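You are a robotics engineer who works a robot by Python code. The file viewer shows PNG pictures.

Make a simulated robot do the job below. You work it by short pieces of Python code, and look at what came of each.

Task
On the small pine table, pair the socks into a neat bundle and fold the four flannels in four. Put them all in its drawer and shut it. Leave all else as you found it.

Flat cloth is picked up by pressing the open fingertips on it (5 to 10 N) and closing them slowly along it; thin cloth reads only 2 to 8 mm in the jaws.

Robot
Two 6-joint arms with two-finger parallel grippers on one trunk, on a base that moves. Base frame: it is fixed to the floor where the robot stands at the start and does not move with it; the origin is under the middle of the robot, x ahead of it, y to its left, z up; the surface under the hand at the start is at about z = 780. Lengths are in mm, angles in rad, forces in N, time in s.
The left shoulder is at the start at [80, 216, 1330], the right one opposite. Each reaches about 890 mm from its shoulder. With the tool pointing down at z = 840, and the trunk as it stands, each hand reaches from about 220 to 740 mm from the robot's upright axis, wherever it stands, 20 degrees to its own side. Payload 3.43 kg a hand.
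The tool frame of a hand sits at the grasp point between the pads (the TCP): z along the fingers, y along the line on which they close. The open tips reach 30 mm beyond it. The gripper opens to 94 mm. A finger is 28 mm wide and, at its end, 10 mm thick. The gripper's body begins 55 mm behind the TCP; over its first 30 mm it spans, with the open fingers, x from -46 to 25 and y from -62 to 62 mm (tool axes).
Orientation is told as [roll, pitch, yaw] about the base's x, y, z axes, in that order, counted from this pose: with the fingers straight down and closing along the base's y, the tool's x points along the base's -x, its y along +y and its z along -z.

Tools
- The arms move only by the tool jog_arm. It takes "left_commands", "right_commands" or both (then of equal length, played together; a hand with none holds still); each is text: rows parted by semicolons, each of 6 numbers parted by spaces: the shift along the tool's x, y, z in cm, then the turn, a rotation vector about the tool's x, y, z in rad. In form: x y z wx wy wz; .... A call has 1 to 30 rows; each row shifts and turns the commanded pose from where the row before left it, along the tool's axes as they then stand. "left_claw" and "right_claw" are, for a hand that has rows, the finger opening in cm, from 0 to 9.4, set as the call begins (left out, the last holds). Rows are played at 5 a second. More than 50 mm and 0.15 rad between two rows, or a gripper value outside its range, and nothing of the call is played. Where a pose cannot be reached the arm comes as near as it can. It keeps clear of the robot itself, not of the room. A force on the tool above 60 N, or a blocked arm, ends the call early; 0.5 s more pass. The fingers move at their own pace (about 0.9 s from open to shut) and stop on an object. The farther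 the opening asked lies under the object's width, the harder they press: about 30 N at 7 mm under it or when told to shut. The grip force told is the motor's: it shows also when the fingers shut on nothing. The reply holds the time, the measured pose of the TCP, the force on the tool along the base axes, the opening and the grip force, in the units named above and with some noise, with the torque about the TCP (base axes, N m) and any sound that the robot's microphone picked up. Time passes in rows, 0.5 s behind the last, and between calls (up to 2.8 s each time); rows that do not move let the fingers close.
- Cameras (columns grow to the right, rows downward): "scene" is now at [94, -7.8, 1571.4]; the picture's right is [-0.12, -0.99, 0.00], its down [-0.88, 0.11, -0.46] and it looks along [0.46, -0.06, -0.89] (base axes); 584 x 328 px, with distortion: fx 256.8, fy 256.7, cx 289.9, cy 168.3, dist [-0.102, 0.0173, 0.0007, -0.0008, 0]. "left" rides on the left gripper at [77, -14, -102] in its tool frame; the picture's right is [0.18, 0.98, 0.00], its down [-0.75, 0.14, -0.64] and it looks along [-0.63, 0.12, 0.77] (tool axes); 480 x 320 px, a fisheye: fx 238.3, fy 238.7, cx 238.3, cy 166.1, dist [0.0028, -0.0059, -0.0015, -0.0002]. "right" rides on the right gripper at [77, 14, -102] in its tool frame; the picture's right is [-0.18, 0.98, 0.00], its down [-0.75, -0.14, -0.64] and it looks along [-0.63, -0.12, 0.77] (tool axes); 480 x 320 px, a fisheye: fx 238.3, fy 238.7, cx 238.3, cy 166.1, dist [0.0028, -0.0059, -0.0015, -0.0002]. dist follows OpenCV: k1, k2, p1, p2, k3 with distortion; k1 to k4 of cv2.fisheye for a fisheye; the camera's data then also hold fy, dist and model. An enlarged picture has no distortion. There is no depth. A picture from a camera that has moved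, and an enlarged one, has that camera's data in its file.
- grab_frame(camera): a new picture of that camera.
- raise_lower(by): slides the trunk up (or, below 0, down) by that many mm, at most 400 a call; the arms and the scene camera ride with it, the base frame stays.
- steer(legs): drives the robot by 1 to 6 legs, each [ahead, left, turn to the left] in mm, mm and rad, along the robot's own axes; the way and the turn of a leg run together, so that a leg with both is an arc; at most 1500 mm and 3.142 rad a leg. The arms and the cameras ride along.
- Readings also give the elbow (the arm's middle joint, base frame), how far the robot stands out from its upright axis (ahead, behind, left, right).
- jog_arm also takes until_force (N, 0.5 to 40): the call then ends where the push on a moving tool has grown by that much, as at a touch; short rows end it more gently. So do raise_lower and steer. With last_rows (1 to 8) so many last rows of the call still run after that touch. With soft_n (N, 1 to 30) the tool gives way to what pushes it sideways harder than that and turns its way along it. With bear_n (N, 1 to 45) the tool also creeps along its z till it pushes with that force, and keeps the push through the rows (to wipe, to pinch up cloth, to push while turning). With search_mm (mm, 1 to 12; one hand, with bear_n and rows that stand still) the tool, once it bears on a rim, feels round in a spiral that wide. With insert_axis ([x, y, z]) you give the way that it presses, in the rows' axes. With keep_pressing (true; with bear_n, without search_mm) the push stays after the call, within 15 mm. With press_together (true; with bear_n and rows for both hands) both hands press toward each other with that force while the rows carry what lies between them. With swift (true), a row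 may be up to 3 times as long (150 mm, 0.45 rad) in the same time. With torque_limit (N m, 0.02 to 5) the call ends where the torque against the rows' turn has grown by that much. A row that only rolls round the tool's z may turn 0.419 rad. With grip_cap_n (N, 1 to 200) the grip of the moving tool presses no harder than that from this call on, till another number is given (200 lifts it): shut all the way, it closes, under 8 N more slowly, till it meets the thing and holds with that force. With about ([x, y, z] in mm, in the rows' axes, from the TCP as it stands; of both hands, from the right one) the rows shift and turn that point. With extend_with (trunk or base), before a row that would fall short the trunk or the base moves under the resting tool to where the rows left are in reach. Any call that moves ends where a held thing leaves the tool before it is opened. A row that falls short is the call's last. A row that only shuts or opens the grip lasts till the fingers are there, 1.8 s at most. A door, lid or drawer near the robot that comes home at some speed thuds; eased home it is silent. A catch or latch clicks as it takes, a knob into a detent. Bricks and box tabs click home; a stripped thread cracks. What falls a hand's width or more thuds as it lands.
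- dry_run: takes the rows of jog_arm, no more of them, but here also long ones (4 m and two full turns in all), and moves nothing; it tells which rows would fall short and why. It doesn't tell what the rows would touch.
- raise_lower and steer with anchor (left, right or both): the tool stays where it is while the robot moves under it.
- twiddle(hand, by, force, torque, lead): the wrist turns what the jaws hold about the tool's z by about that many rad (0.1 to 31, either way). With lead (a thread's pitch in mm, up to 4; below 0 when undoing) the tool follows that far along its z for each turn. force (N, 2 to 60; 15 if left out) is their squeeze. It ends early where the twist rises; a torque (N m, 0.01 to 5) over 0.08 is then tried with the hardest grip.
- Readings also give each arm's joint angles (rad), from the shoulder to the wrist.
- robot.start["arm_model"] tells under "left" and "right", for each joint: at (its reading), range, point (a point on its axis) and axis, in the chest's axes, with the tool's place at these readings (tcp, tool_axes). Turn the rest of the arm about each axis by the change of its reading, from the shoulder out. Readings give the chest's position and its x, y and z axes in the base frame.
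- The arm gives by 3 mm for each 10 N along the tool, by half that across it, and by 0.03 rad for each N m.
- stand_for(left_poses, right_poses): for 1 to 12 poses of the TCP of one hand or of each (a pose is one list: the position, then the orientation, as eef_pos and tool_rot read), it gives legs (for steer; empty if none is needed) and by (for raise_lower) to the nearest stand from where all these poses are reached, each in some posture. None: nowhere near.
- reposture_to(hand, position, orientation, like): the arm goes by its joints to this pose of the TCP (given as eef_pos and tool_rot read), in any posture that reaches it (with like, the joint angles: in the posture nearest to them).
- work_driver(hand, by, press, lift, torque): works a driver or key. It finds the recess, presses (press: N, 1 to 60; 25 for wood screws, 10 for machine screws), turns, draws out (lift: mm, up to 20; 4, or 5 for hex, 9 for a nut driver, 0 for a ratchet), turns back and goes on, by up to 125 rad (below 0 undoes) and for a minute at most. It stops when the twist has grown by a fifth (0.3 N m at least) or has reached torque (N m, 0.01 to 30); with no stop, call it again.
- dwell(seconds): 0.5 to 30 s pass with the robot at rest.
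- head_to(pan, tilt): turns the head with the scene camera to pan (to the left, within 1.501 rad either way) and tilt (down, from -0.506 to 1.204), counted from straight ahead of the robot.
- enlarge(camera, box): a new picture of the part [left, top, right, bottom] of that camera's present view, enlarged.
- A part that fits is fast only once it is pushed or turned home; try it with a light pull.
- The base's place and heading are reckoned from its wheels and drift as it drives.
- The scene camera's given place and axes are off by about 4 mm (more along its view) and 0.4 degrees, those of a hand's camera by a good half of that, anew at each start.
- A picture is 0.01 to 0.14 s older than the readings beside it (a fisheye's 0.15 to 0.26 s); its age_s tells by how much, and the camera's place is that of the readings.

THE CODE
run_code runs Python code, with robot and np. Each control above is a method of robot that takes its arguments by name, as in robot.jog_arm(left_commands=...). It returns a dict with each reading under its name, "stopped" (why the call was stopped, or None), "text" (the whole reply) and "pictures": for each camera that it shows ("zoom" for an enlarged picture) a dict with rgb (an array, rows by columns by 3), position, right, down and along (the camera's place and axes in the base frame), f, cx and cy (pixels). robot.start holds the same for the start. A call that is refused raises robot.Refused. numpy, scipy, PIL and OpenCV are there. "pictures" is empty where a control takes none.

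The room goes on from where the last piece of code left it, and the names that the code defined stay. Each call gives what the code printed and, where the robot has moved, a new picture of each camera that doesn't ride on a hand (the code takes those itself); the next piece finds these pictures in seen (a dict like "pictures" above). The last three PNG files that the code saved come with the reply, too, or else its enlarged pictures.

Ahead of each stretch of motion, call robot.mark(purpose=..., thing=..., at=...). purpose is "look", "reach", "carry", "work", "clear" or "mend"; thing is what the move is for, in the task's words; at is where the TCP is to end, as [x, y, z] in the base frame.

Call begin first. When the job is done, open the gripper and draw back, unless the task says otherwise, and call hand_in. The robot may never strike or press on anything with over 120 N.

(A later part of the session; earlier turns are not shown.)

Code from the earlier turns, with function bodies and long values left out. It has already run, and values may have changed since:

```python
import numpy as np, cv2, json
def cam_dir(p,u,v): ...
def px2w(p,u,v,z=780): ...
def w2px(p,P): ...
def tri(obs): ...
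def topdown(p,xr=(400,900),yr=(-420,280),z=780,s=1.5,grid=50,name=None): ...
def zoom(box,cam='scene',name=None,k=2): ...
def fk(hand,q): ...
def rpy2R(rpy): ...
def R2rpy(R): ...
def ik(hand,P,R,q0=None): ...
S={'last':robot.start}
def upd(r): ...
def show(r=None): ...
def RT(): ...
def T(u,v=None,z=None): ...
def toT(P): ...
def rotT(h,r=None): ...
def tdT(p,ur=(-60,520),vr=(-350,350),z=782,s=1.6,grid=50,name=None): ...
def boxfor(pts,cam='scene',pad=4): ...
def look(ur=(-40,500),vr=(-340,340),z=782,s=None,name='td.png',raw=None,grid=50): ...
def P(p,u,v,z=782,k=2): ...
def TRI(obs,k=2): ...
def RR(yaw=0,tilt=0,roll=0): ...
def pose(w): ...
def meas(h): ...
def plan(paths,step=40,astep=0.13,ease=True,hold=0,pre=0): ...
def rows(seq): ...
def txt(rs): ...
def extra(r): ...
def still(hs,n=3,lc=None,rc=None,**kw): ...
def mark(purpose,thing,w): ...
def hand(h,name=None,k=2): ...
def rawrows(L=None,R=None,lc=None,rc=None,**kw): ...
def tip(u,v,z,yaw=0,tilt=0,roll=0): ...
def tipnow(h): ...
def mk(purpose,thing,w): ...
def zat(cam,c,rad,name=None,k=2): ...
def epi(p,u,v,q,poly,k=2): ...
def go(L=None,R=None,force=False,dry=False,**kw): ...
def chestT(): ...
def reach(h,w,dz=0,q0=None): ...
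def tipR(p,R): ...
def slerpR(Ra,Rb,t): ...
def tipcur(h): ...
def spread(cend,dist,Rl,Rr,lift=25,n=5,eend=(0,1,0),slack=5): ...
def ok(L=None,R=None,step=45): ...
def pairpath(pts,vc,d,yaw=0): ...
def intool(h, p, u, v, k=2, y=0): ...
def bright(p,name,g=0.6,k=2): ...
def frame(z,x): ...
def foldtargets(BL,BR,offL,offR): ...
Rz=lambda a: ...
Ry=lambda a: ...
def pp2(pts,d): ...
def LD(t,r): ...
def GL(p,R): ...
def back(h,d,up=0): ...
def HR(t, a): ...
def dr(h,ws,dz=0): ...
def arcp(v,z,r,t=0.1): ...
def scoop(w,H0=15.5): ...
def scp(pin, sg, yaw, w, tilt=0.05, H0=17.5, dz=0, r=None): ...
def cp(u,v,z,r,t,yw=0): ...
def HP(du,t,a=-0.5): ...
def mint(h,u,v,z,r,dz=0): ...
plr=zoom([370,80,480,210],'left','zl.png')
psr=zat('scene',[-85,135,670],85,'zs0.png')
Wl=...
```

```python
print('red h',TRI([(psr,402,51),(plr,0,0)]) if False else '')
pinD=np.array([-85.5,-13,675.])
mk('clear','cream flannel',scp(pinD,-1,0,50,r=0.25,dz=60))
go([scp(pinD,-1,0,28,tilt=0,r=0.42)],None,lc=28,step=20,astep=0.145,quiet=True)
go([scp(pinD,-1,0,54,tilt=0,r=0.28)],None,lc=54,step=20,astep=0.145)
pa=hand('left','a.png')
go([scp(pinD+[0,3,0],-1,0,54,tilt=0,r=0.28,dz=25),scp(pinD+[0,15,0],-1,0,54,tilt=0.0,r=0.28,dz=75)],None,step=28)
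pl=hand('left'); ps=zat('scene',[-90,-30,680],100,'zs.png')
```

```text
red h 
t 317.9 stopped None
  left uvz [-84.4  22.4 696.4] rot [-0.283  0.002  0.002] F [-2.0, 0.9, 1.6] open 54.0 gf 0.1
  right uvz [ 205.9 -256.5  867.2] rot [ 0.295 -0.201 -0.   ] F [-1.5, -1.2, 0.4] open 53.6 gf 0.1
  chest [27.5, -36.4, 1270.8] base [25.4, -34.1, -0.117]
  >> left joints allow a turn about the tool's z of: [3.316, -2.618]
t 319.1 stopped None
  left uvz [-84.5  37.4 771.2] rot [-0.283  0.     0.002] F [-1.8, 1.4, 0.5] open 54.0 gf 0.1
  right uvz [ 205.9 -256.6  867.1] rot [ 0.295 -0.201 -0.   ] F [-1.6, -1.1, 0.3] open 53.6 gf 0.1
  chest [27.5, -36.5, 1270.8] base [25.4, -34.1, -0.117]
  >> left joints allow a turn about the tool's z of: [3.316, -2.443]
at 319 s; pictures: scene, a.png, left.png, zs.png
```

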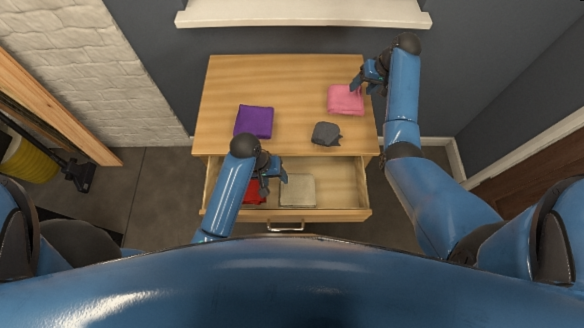

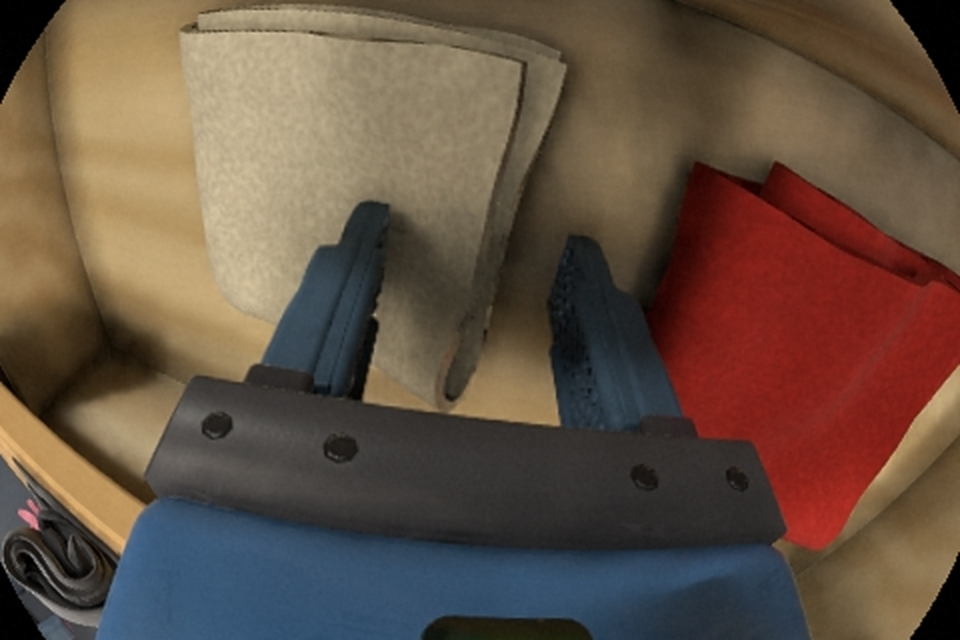

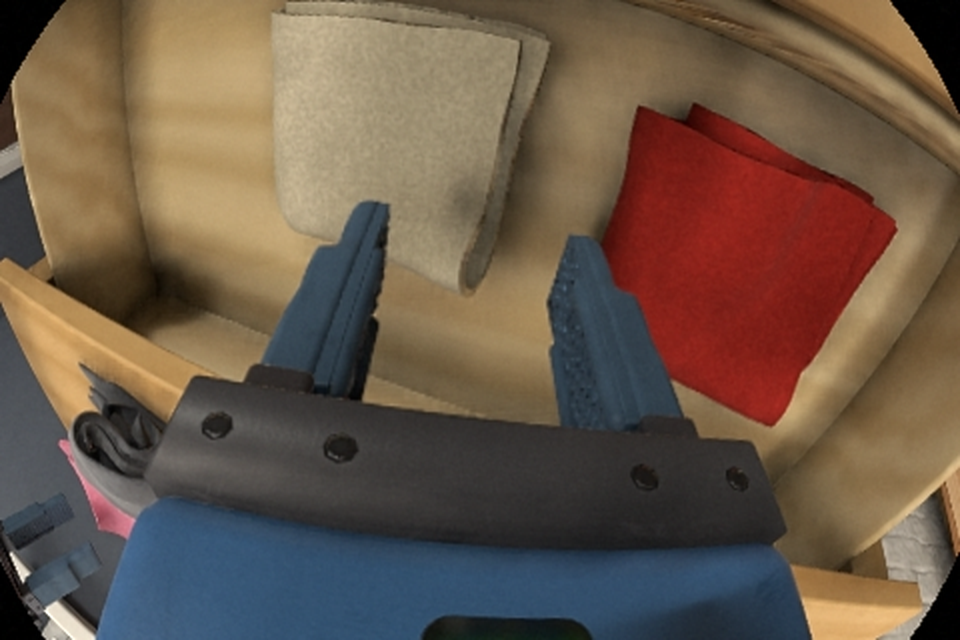

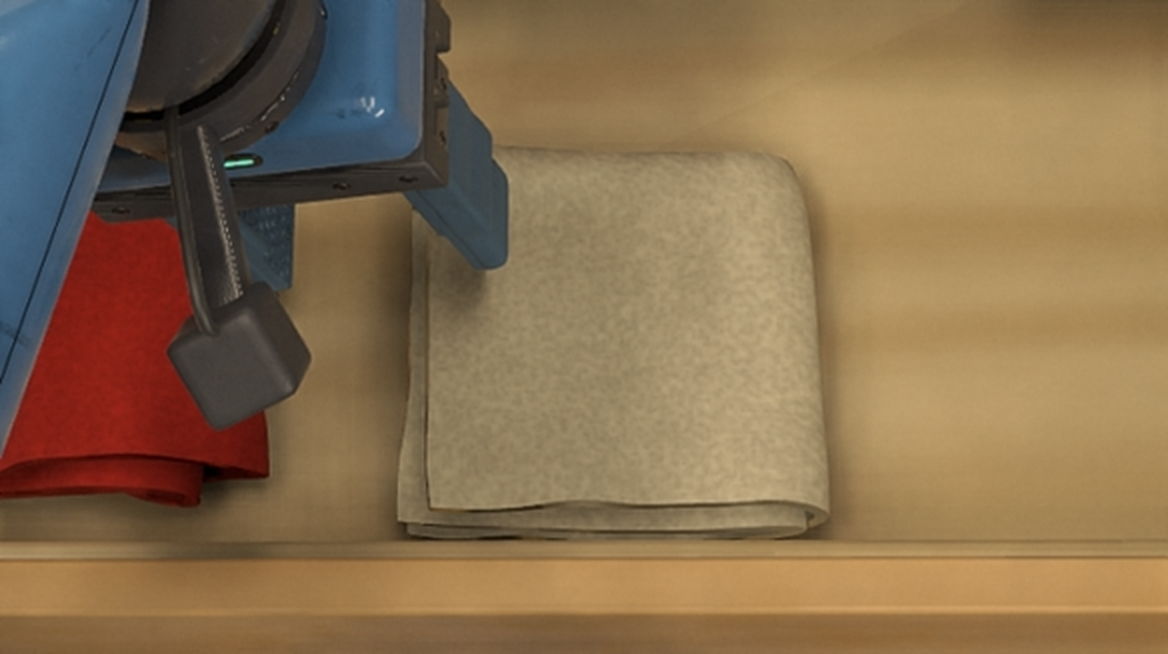

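```python
print('red far-left',TRI([(psr,402,51),(pl,776,427)]))
print('red near-right',TRI([(ps,268,474),(pl,639,106)]),'inner',TRI([(ps,199,500),(pl,694,104)]))
print('red L2',TRI([(psr,318,503),(pl,897,224)]),'L1',TRI([(psr,386,535),(pl,873,199)]),'L4',TRI([(psr,413,500),(pl,869,226)]))
print('cream',TRI([(ps,430,507),(pl,520,41)]),TRI([(ps,398,521),(pl,550,42)]),P(ps,826,500,675),P(ps,805,200,675),P(ps,600,153,685))
plz=zoom([290,40,470,220],'left','zl.png'); bright(plz,'zl.png',0.55)
pp=zat('scene',[115,120,795],85,'zp.png')
```

```text
red far-left (array([-25.3, 184.7, 706.1]), [3.1, 3.1])
red near-right (array([-137.9,   65.9,  692.2]), [0.4, 0.4]) inner (array([-146.1,   85.2,  693.2]), [0.2, 0.2])
red L2 (array([-136.8,  198.2,  681.1]), [2.4, 2.4]) L1 (array([-141.7,  182.5,  675.1]), [0.8, 0.8]) L4 (array([-135.2,  173.6,  693.2]), [2.1, 2.1])
cream (array([-148.8,   18.1,  693.5]), [0.6, 0.6]) (array([-150.8,   27.8,  686. ]), [0.6, 0.6]) [-141.  -100.1  675. ] [-44.2 -97.7 675. ] [-32.4 -33.4 685. ]
at 319 s; pictures: zl.png, zp.png
```

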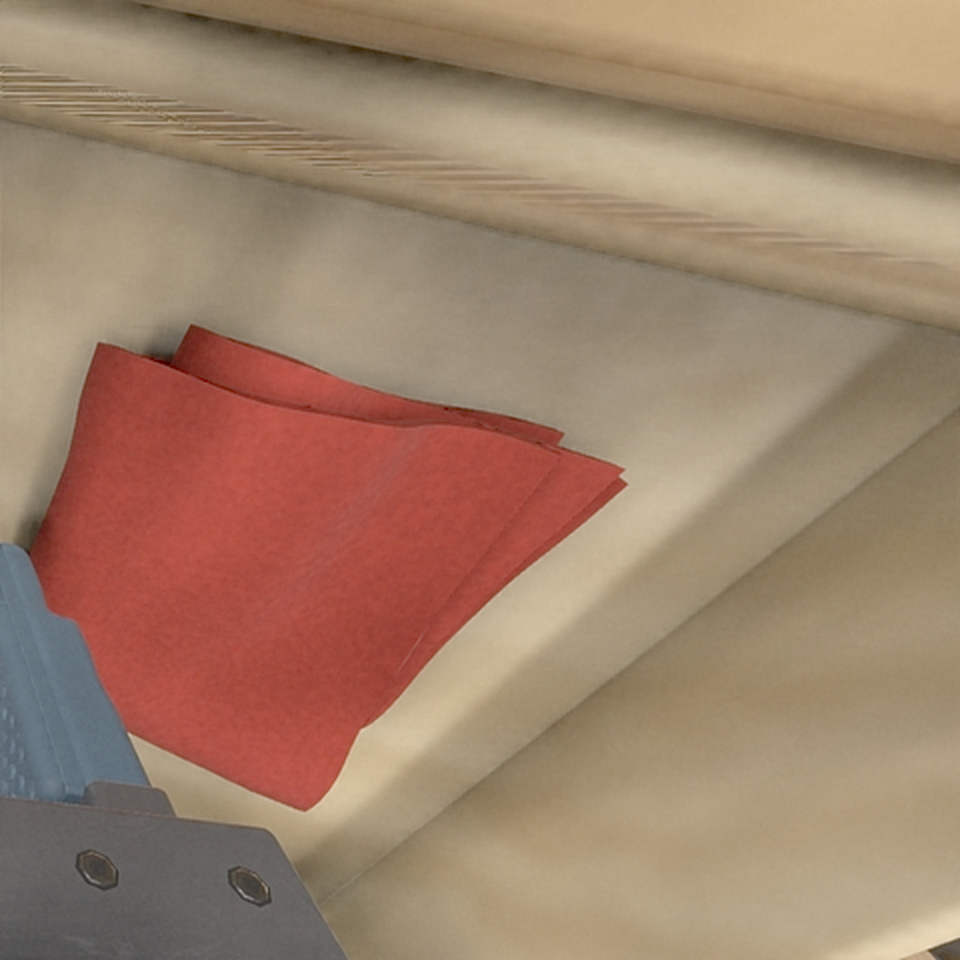

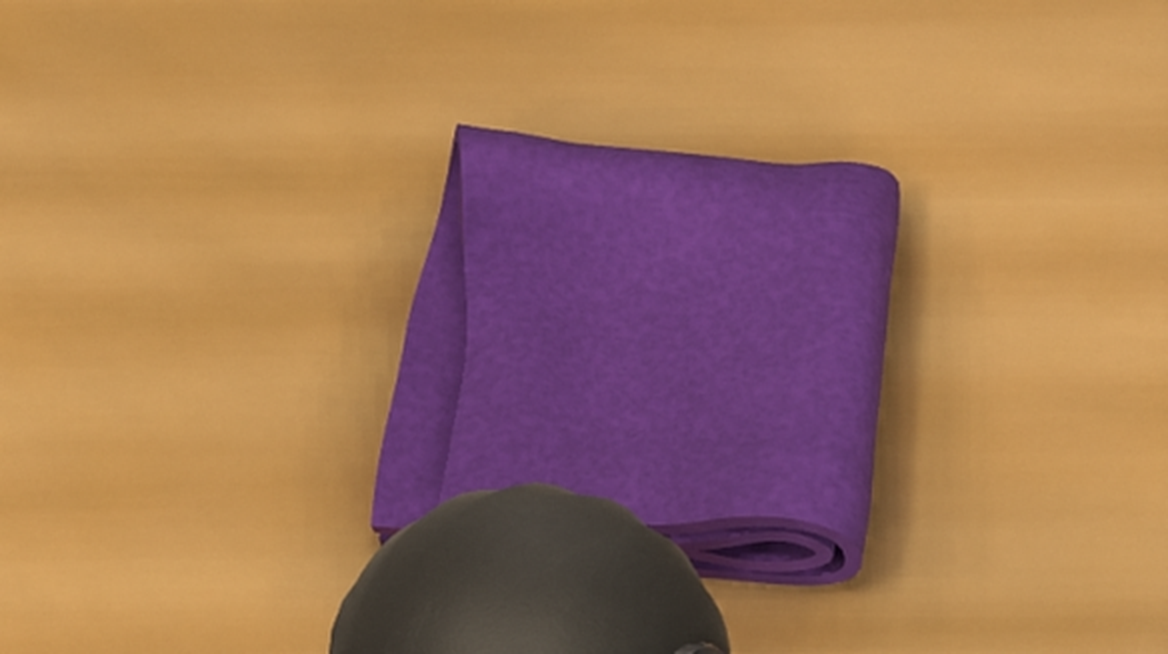

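```python
print('purple',P(pp,372,526,796),P(pp,405,340,796),P(pp,458,125,815),'L4',P(pp,467,340,802),'spine',P(pp,884,350,797),'near',P(pp,800,585,782))
pinP=np.array([113,128,799.])
hL=scp(pinP,-1,0,56,tilt=0.05,dz=46)
Wl=[cp(-75,55,805,-0.28,0.12),cp(-5,105,848,-0.29,0.18),hL]
mk('reach','purple flannel',scp(pinP,-1,0,56))
go(Wl,None,lc=56,step=40)
pl=hand('left'); plz=zoom([210,15,370,175],'left','zl.png')
```

```text
purple [ 56.7 173.2 796. ] [113.3 169.7 796. ] [167.8 156.7 815. ] L4 [109.1 152.1 802. ] spine [109.4  44.2 797. ] near [ 47.5  65.1 782. ]
t 321.3 stopped None
  left uvz [113.  164.5 865.9] rot [-0.288 -0.047  0.002] F [-2.5, 1.6, 1.3] open 56.9 gf 0.0
  right uvz [ 205.8 -256.5  867.1] rot [ 0.295 -0.201 -0.   ] F [-1.6, -0.8, -0.8] open 53.6 gf 0.0
  chest [27.4, -36.5, 1270.9] base [25.4, -34.1, -0.117]
  >> left joints allow a turn about the tool's z of: [2.967, -2.793]
at 321 s; pictures: scene, left.png, zl.png
```

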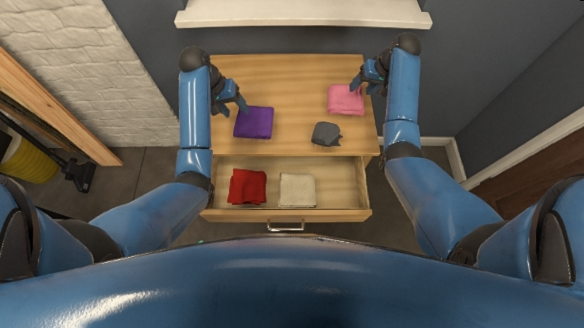

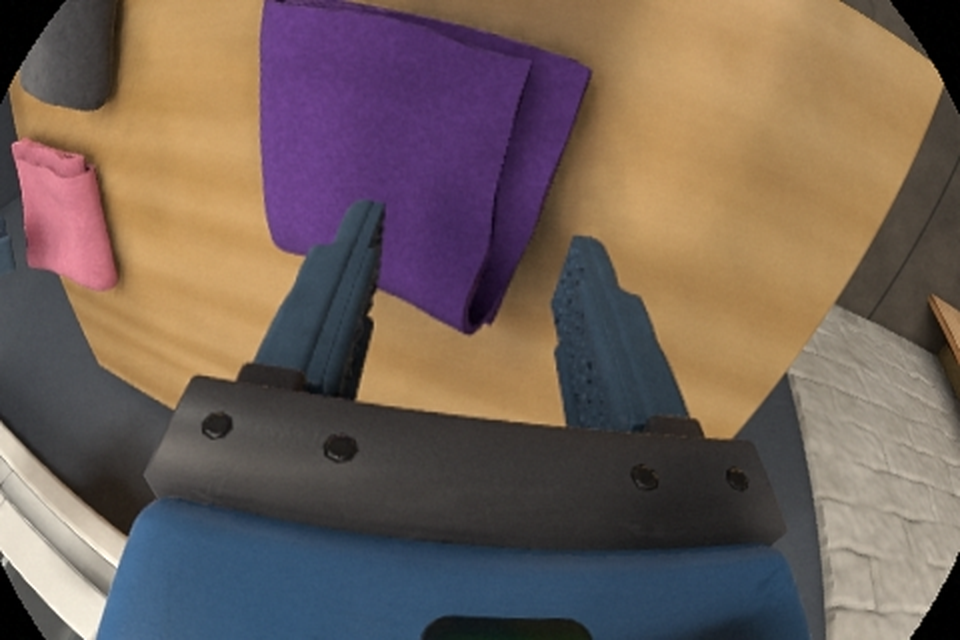

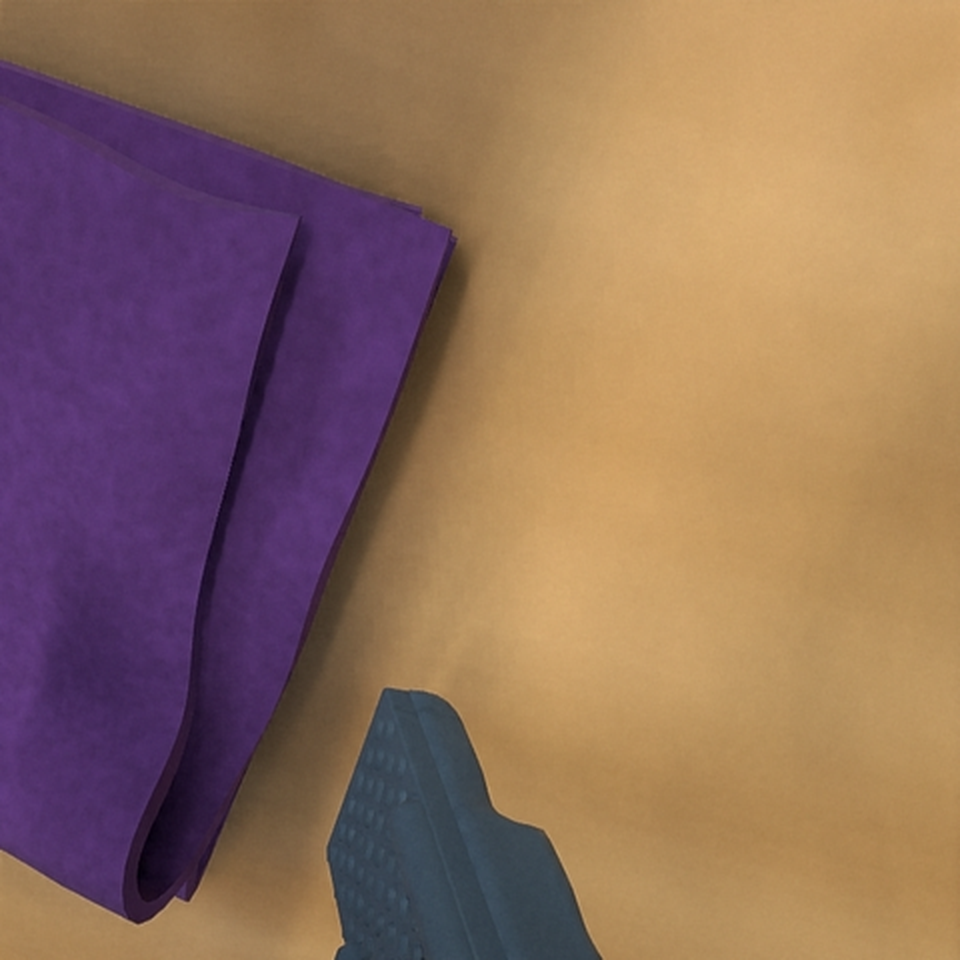

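```python
print(P(plz,380,450,795),P(plz,305,635,795),P(plz,262,740,795),'L4',P(plz,205,590,802),P(plz,192,690,803))
pinP=np.array([111,119.5,799.]); yP=-0.05
pinK=np.array([211,-225,799.]); yK=-0.08; tK=0.11
mk('reach','purple and pink flannels',scp(pinP,-1,yP,56))
go([scp(pinP,-1,yP,56,tilt=0.02,dz=22),scp(pinP,-1,yP,56,tilt=0.02,dz=5),scp(pinP,-1,yP,56,tilt=0.02,dz=0.5)],
   [scp(pinK,1,yK,56,tilt=0.15,dz=22),scp(pinK,1,yK,56,tilt=tK,dz=6),scp(pinK,1,yK,56,tilt=tK,dz=1.5)],lc=56,rc=56,step=18,hold=2)
print(tipnow('left'),tipnow('right'))
pl=hand('left'); pr=hand('right')
```

```text
[ 82.2 172.2 795. ] [113.5 169.4 795. ] [135.2 167.3 795. ] L4 [107.7 152.4 802. ] [125.1 154.1 803. ]
t 322.8 stopped None
  left uvz [113.5 155.9 820.2] rot [-0.29  -0.021 -0.047] F [-1.7, 2.0, 3.2] open 56.9 gf 0.1
  right uvz [ 206.1 -259.9  821.2] rot [ 0.288 -0.106 -0.084] F [-2.0, 0.4, 3.8] open 56.9 gf 0.6
  chest [27.4, -36.5, 1270.9] base [25.4, -34.1, -0.117]
  >> left joints allow a turn about the tool's z of: [2.967, -2.967]
  >> right joints allow a turn about the tool's z of: [2.967, -2.793]
[113.7 147.3 791.5] [ 209.8 -251.7  792.6]
at 323 s; pictures: scene, left.png, right.png
```

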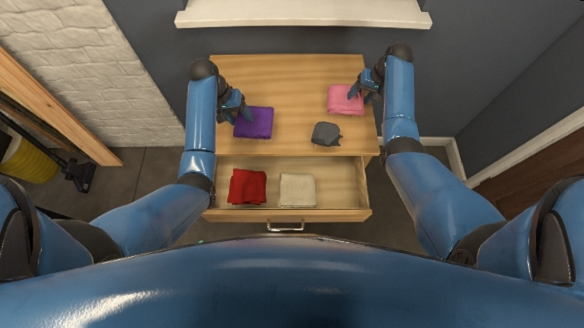

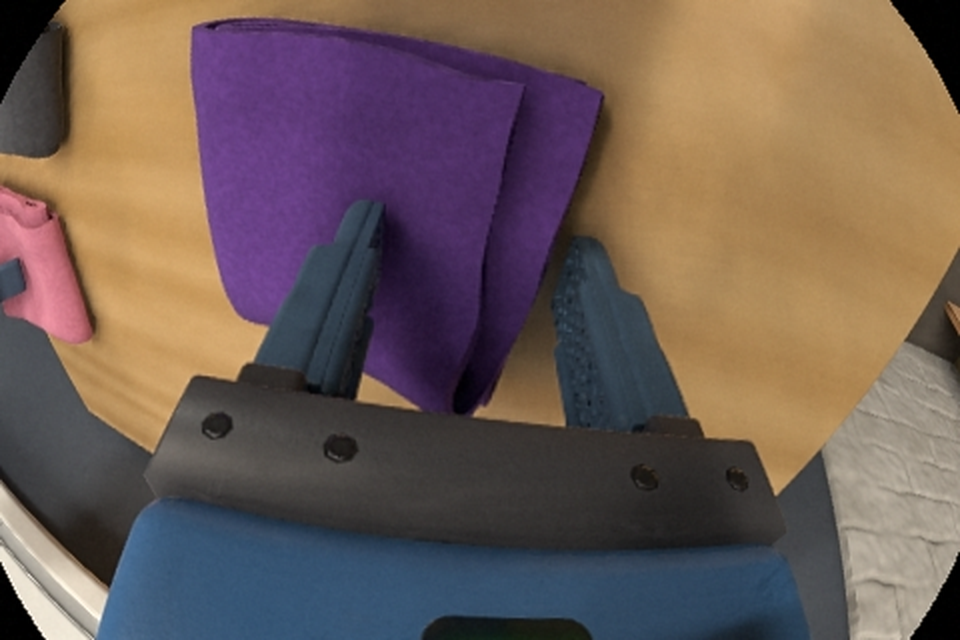

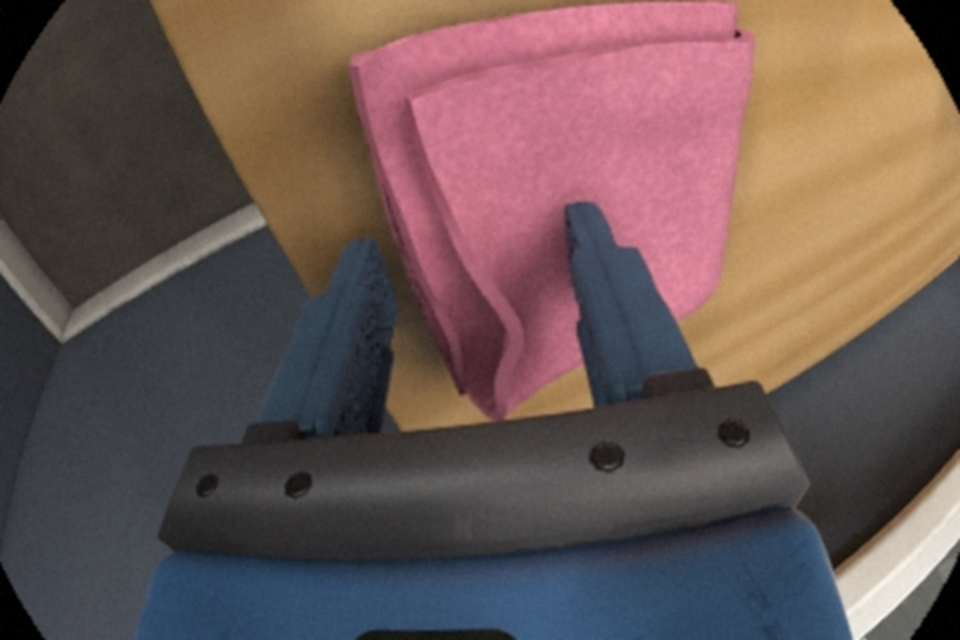

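```python
pinP2=pinP+[0,-1,-2]; pinK2=pinK+[0,1,-2]
go([scp(pinP2,-1,yP,40,tilt=0.02,H0=15.5,dz=0)],[scp(pinK2,1,yK,40,tilt=tK,H0=15.5,dz=0.5)],lc=40,rc=40,step=20,astep=0.145)
go([scp(pinP2,-1,yP,27,tilt=0.02,H0=15.5,dz=-0.5)],[scp(pinK2,1,yK,27,tilt=tK,H0=15.5,dz=0)],lc=28,rc=28,step=20,astep=0.148)
print(tipnow('left'),tipnow('right'))
pl=hand('left'); pr=hand('right')
```

```text
t 323.7 stopped None
  left uvz [112.6 148.1 819.2] rot [-0.342 -0.023 -0.047] F [-2.1, 1.2, 0.8] open 40.3 gf 0.6
  right uvz [ 206.3 -253.3  819.9] rot [ 0.342 -0.108 -0.08 ] F [-1.2, -2.0, 6.5] open 40.0 gf 1.2
  chest [27.0, -36.3, 1270.8] base [25.4, -34.2, -0.117]
  >> left joints allow a turn about the tool's z of: [2.967, -2.967]
  >> right joints allow a turn about the tool's z of: [2.967, -2.793]
t 324.8 stopped None
  left uvz [112.1 146.2 818. ] rot [-0.487 -0.016 -0.05 ] F [-1.9, 2.4, 4.8] open 27.4 gf 0.7
  right uvz [ 205.6 -250.3  819.2] rot [ 0.487 -0.106 -0.082] F [-3.4, -4.3, 7.9] open 27.4 gf 0.9
  chest [26.1, -36.3, 1270.8] base [25.4, -34.1, -0.117]
  >> left joints allow a turn about the tool's z of: [2.967, -2.967]
  >> right joints allow a turn about the tool's z of: [3.142, -2.793]
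[111.8 132.1 791.5] [ 209.6 -236.5  792.8]
at 325 s; pictures: scene, left.png, right.png
```

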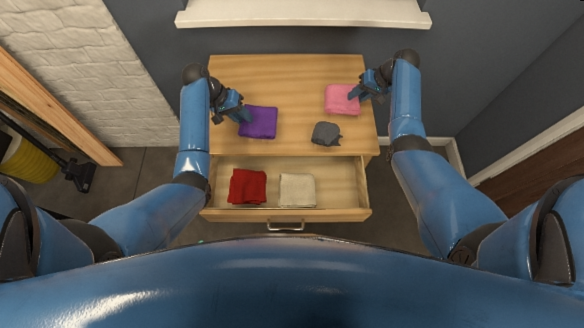

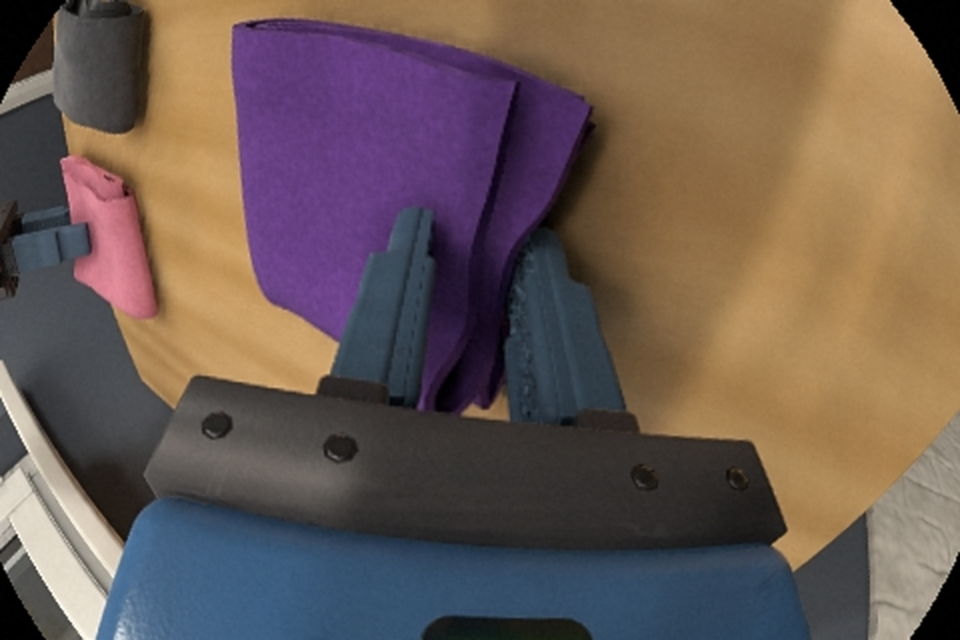

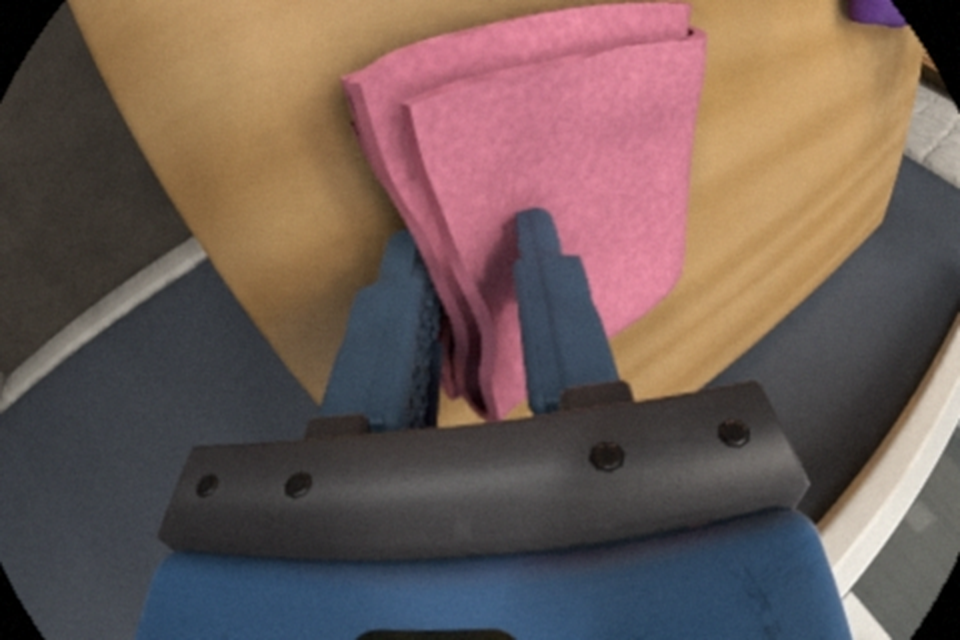

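```python
plz=zoom([190,50,310,190],'left','zl.png'); bright(plz,'zl.png',0.6); prz=zoom([170,50,290,190],'right','zr.png')
```

```text
at 325 s; pictures: zl.png, zr.png
```

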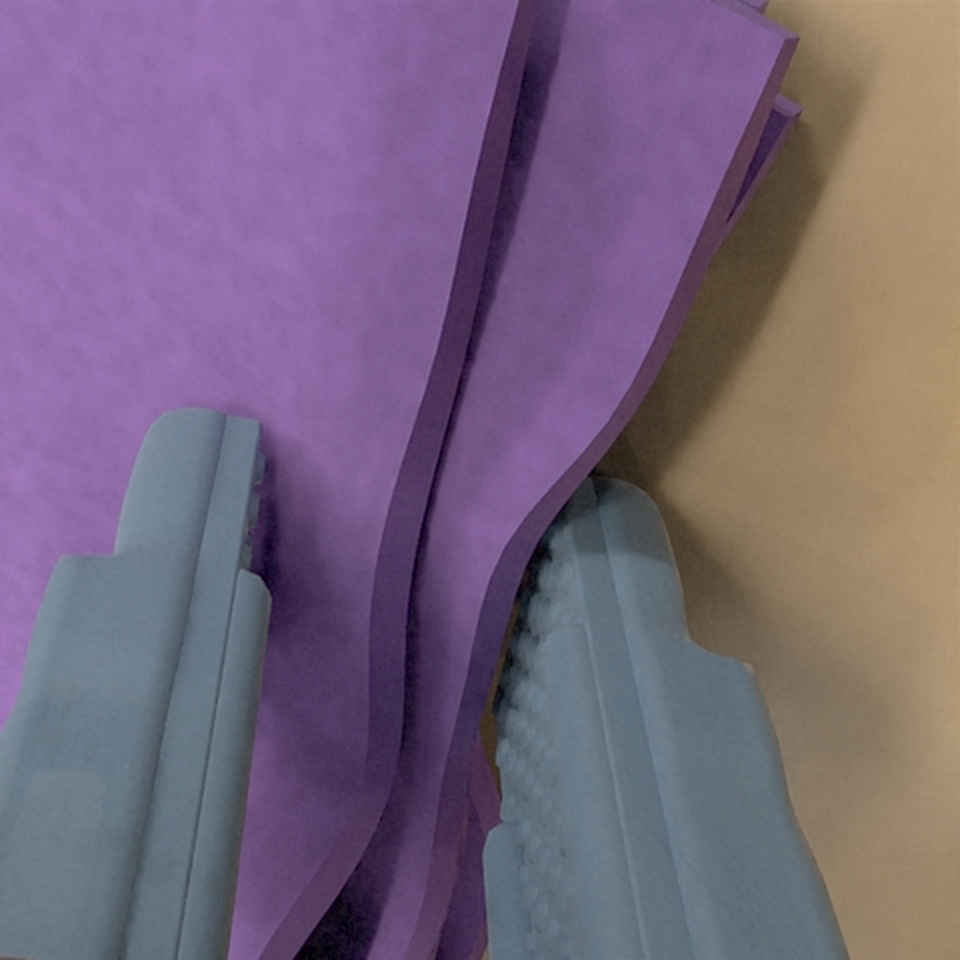

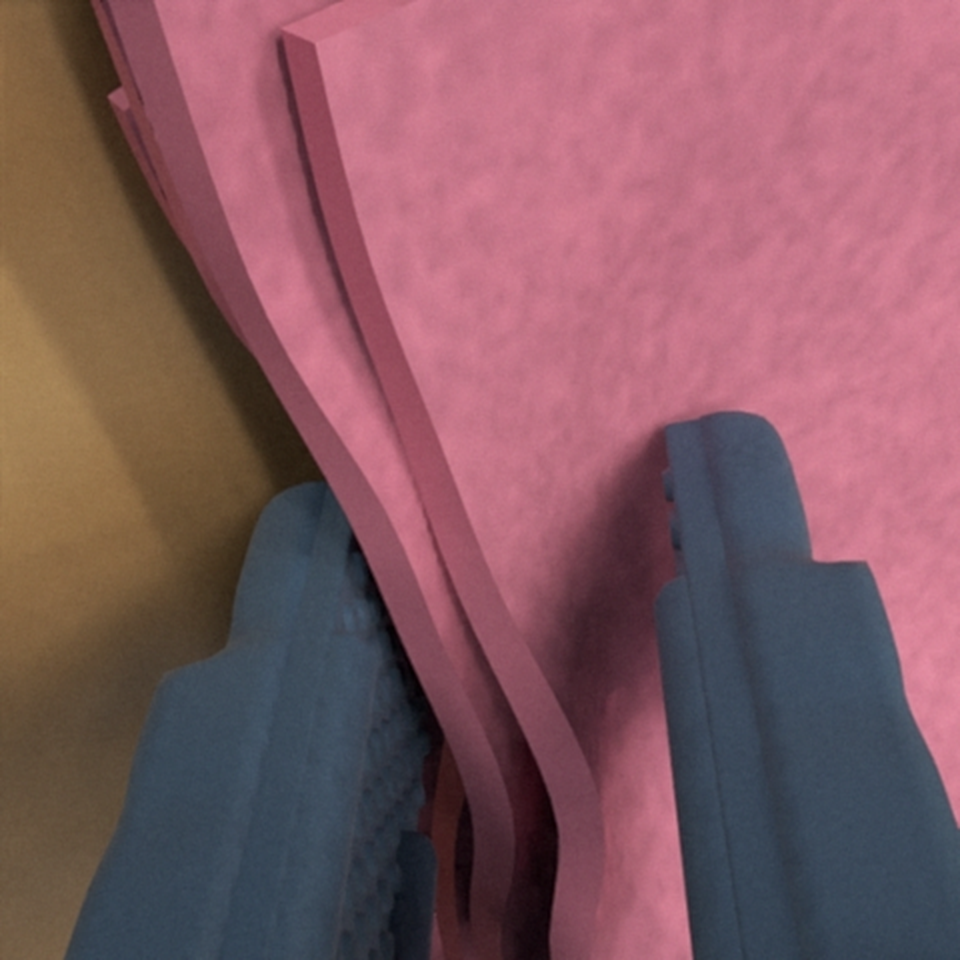

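```python
def lowp(low,sg,yaw,w,r,tilt):
    R=Rz(yaw)@RR(0,tilt,sg*r); return tipR(np.array(low,float)+sg*w/2*R[:,1],R)
lowL=np.array([112.4,144.2,785.3]); lowR=np.array([208.8,-248.6,786.0])
mk('mend','purple and pink flannels',lowp(lowL,-1,yP,46,0.26,0.02))
go([lowp(lowL,-1,yP,46,0.47,0.02)],[lowp(lowR,1,yK,43,0.47,tK)],lc=46,rc=43,step=20,quiet=True)
pinP3=np.array([110.2,99.8,794.]); pinK3=np.array([212,-207.3,795.])
go([scp(pinP3,-1,yP,46,tilt=0.02,H0=13.3)],[scp(pinK3,1,yK,43,tilt=tK,H0=13.3)],step=20,astep=0.12,hold=2)
print(tipnow('left'),tipnow('right'))
pl=hand('left'); pr=hand('right')
```

```text
t 326.7 stopped None
  left uvz [112.5 130.8 818. ] rot [-0.262 -0.018 -0.054] F [-0.8, 3.4, 3.9] open 46.1 gf 0.0
  right uvz [ 206.9 -236.2  818.9] rot [ 0.278 -0.107 -0.082] F [-3.0, -1.9, 5.9] open 42.5 gf 0.1
  chest [26.7, -36.2, 1270.9] base [25.4, -34.1, -0.117]
  >> left joints allow a turn about the tool's z of: [2.967, -2.793]
  >> right joints allow a turn about the tool's z of: [2.967, -2.967]
[112.6 123.  789. ] [ 210.6 -228.2  790.2]
at 327 s; pictures: scene, left.png, right.png
```

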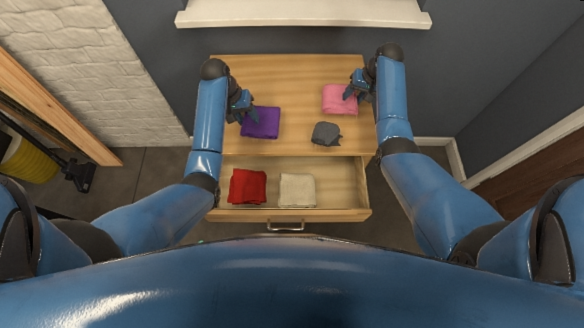

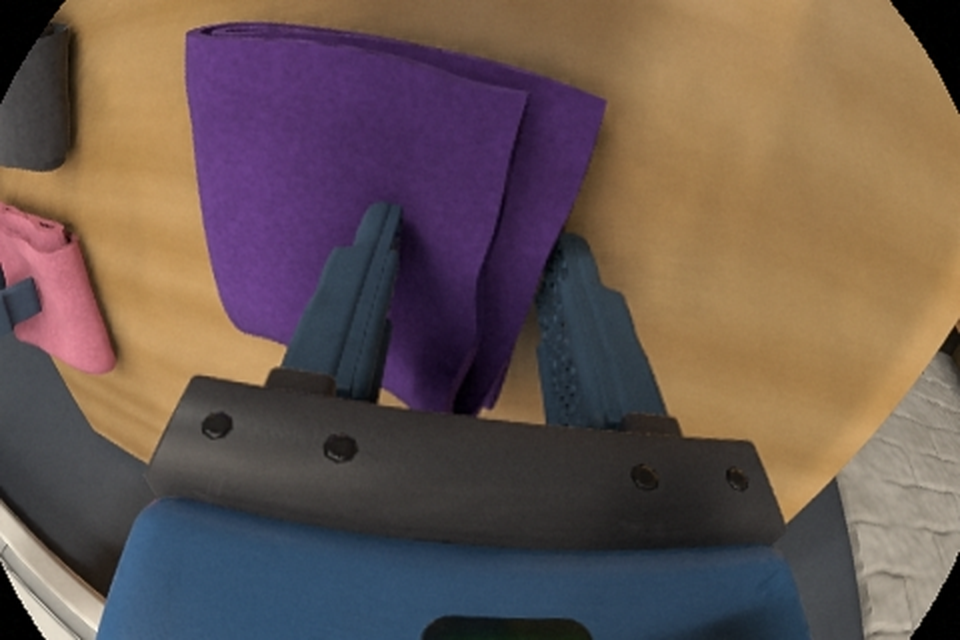

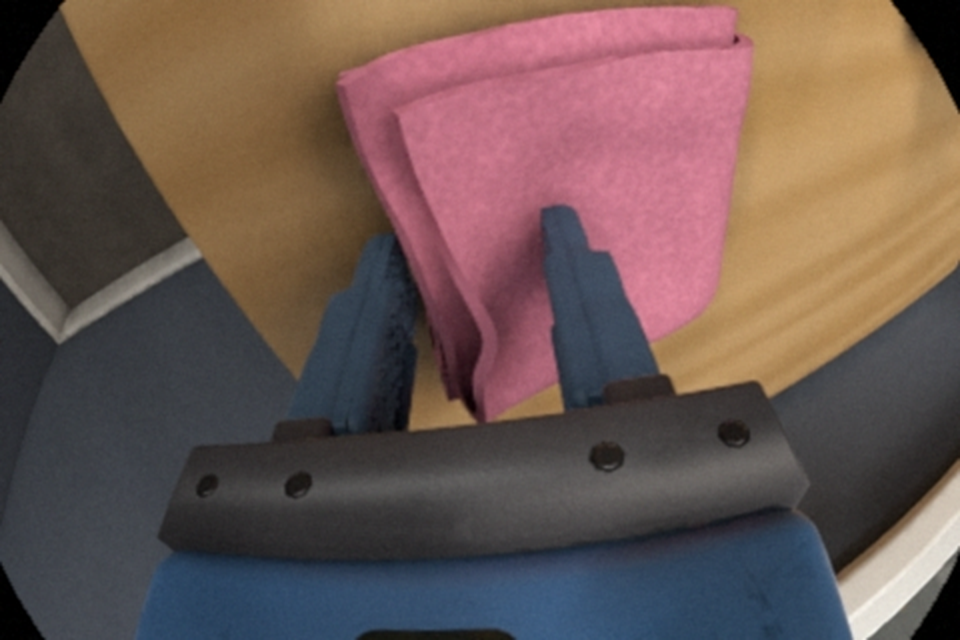

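```python
pinP4=np.array([110.2,100.5,791.8]); pinK4=np.array([212,-207.8,792.8])
mk('reach','purple and pink flannels',scp(pinP4,-1,yP,14,r=0.55))
go([scp(pinP4,-1,yP,46,tilt=0.02,H0=11)],[scp(pinK4,1,yK,43,tilt=tK,H0=11)],step=20,quiet=False)
go([scp(pinP4,-1,yP,32,tilt=0.02,H0=11)],[scp(pinK4,1,yK,30,tilt=tK,H0=11)],lc=32,rc=30,step=20,astep=0.145)
print(tipnow('left'),tipnow('right'))
pl=hand('left'); pr=hand('right')
```

```text
t 327.4 stopped None
  left uvz [112.3 130.4 817.9] rot [-0.218 -0.025 -0.052] F [-2.1, 0.6, 5.4] open 46.4 gf 0.8
  right uvz [ 206.5 -235.5  818.8] rot [ 0.23  -0.11  -0.085] F [-1.5, -0.5, 5.8] open 42.5 gf 0.9
  chest [26.5, -36.5, 1270.9] base [25.4, -34.2, -0.117]
  >> left joints allow a turn about the tool's z of: [2.967, -2.793]
  >> right joints allow a turn about the tool's z of: [2.967, -2.967]
t 328.3 stopped None
  left uvz [111.7 124.8 817.2] rot [-0.298 -0.023 -0.051] F [-2.2, 0.7, 4.8] open 31.0 gf 2.0
  right uvz [ 207.  -231.1  818.5] rot [ 0.314 -0.112 -0.078] F [0.5, 0.3, 6.2] open 29.5 gf 2.5
  chest [26.5, -36.6, 1270.9] base [25.4, -34.2, -0.117]
  >> left joints allow a turn about the tool's z of: [2.967, -2.793]
  >> right joints allow a turn about the tool's z of: [2.967, -2.967]
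[111.9 116.  788.5] [ 210.9 -222.1  790.1]
at 328 s; pictures: scene, left.png, right.png
```

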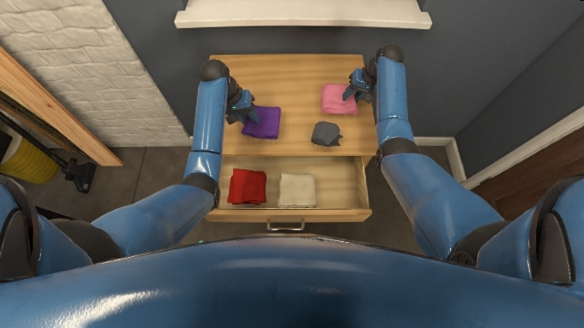

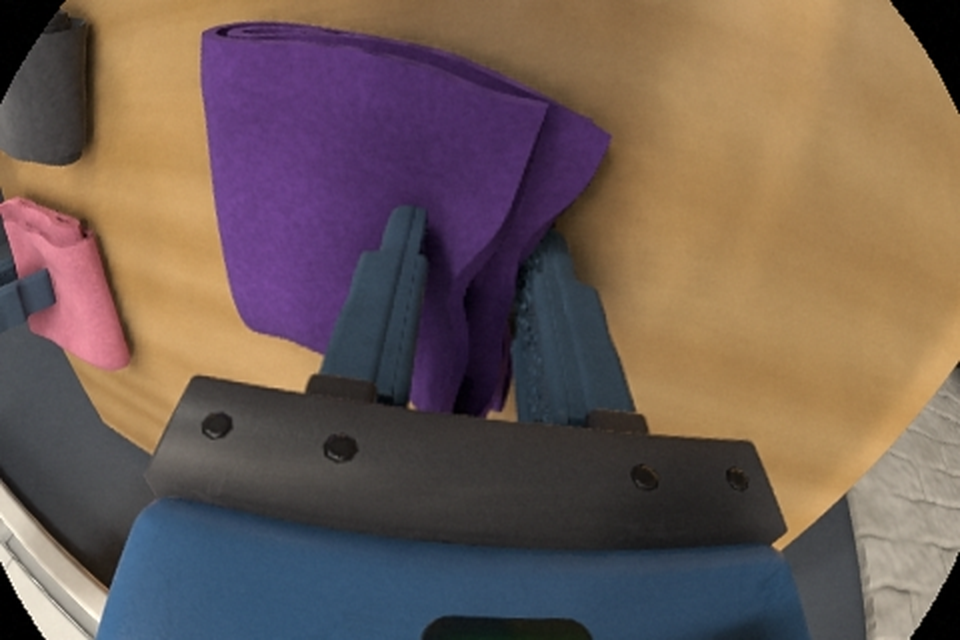

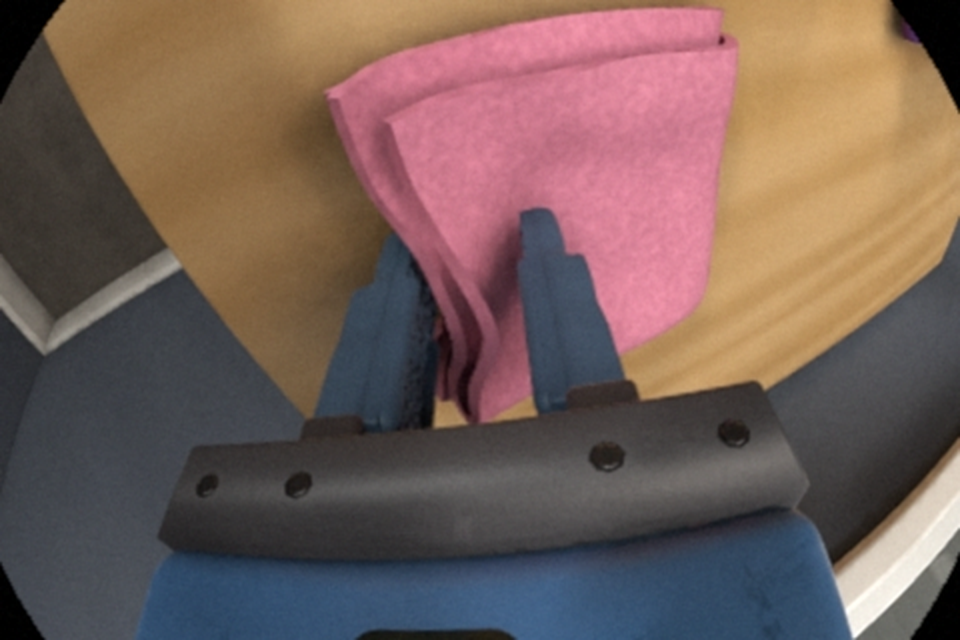

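```python
go([scp(pinP4,-1,yP,22,tilt=0.02,r=0.43,dz=1)],[scp(pinK4,1,yK,21,tilt=tK,r=0.45,dz=1.2)],lc=22,rc=21,step=20,astep=0.148)
print(tipnow('left'),tipnow('right'))
plz=zoom([190,40,330,190],'left','zl.png'); bright(plz,'zl.png',0.6); prz=zoom([150,30,290,190],'right','zr.png')
```

```text
t 329.0 stopped None
  left uvz [111.3 124.2 816.6] rot [-0.431 -0.023 -0.047] F [-1.5, 1.5, 5.7] open 22.0 gf 1.9
  right uvz [ 207.5 -230.4  817.5] rot [ 0.45  -0.108 -0.08 ] F [-2.1, -0.8, 6.5] open 19.8 gf 0.9
  chest [26.7, -36.2, 1270.8] base [25.4, -34.1, -0.117]
  >> left joints allow a turn about the tool's z of: [2.967, -2.967]
  >> right joints allow a turn about the tool's z of: [2.967, -2.793]
[111.3 111.7 789.4] [ 211.5 -217.6  790.6]
at 329 s; pictures: scene, zl.png, zr.png
```

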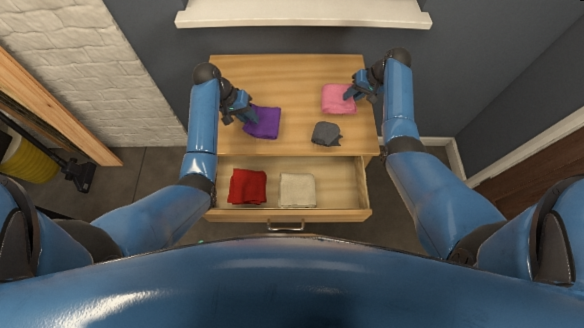

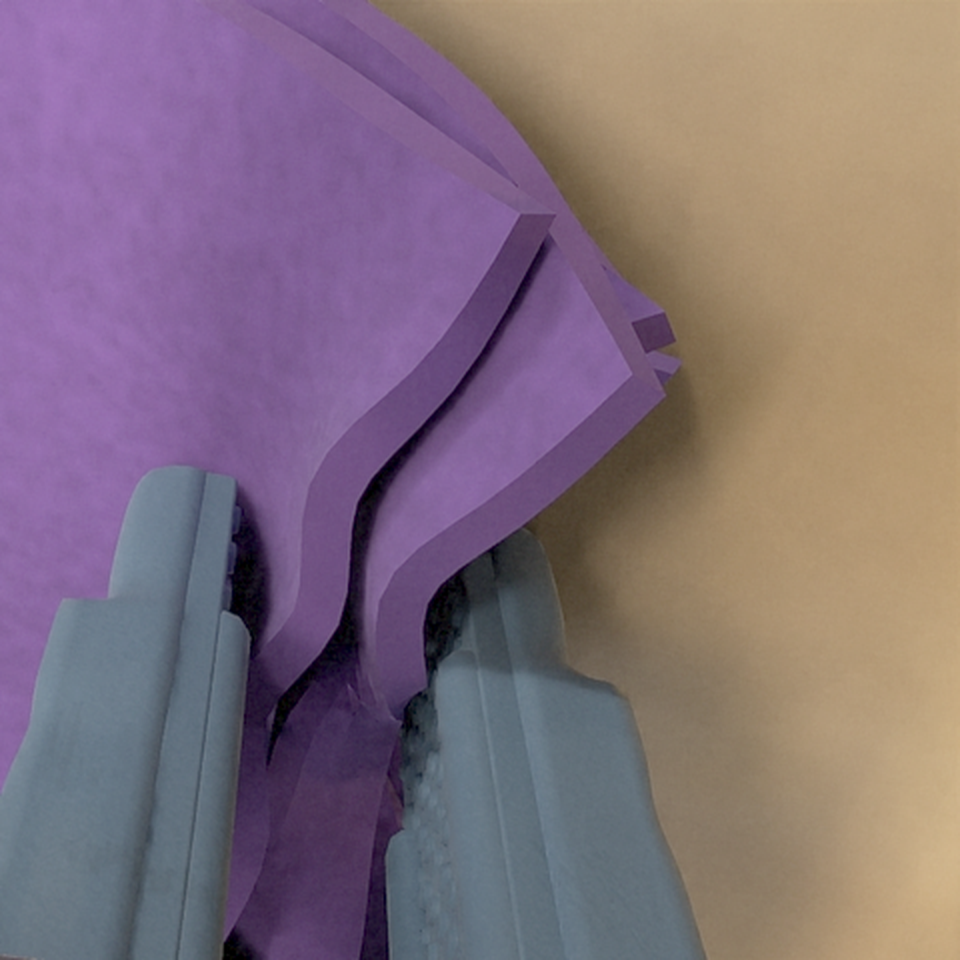

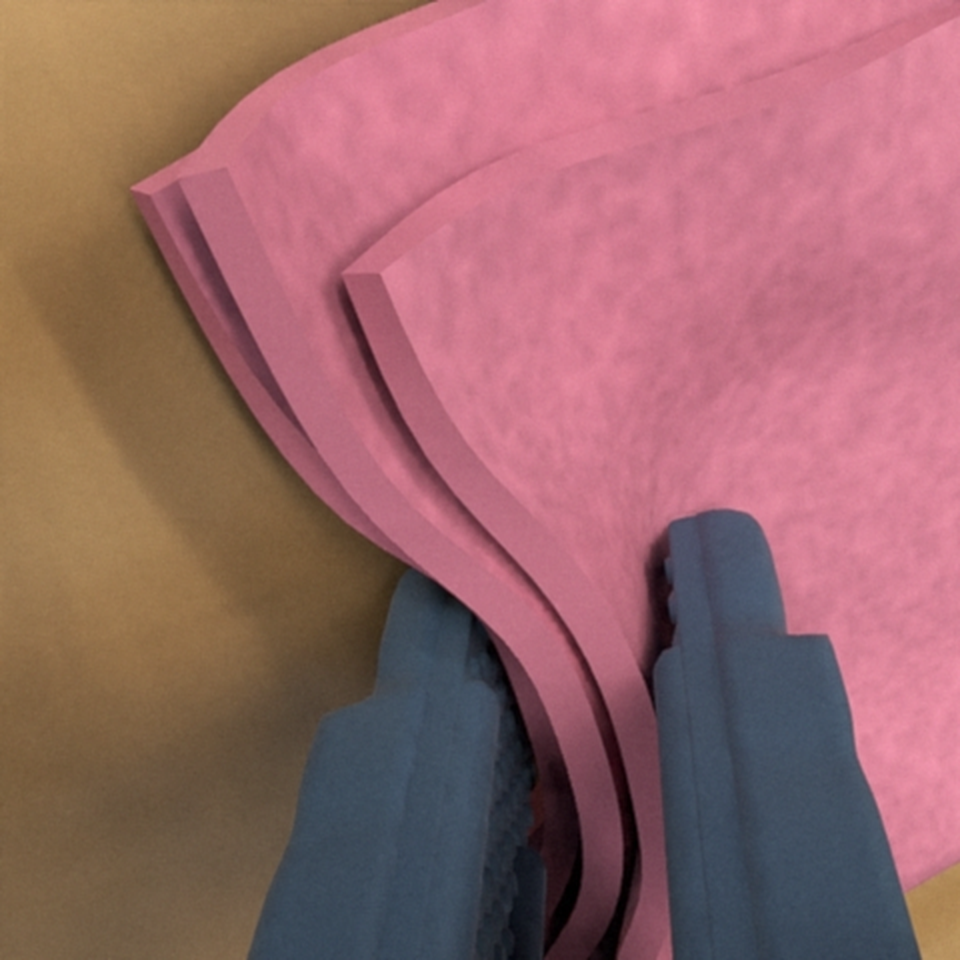

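```python
go([scp(pinP4,-1,yP,13,tilt=0.02,r=0.57,dz=1.5)],[scp(pinK4,1,yK,13,tilt=tK,r=0.59,dz=1.7)],lc=0,rc=0,step=20,astep=0.148,hold=3)
print(tipnow('left'),tipnow('right'))
for (u,v,z,r) in [(205,-205,830,0.52),(200,-190,870,0.44),(170,-170,905,0.38),(120,-100,905,0.35),(30,-40,900,0.35),(-60,0,885,0.35),(-100,20,850,0.3),(-92,35,815,0.2),(-90,35,790,0.2),(-90,-50,700,0.5)]:
    print(u,v,z,r,mint('right',u,v,z,r))
pl=hand('left'); pr=hand('right')
```

```text
t 330.7 stopped None
  left uvz [111.6 122.6 816.5] rot [-0.569 -0.023 -0.054] F [-2.3, 2.4, 5.1] open 9.4 gf 26.9
  right uvz [ 207.4 -229.4  816.5] rot [ 0.59  -0.108 -0.079] F [-1.3, 0.0, 6.0] open 9.0 gf 29.8
  chest [26.4, -36.3, 1270.9] base [25.4, -34.2, -0.117]
  >> left joints allow a turn about the tool's z of: [2.967, -2.967]
  >> right joints allow a turn about the tool's z of: [3.142, -2.793]
[111.3 106.4 791.2] [ 211.4 -212.9  791.7]
205 -205 830 0.52 0.0
200 -190 870 0.44 0.0
170 -170 905 0.38 0.1
120 -100 905 0.35 0.2
30 -40 900 0.35 0.25
-60 0 885 0.35 0.2
-100 20 850 0.3 0.1
-92 35 815 0.2 0.05
-90 35 790 0.2 0.0
-90 -50 700 0.5 0.0
at 331 s; pictures: scene, left.png, right.png
```

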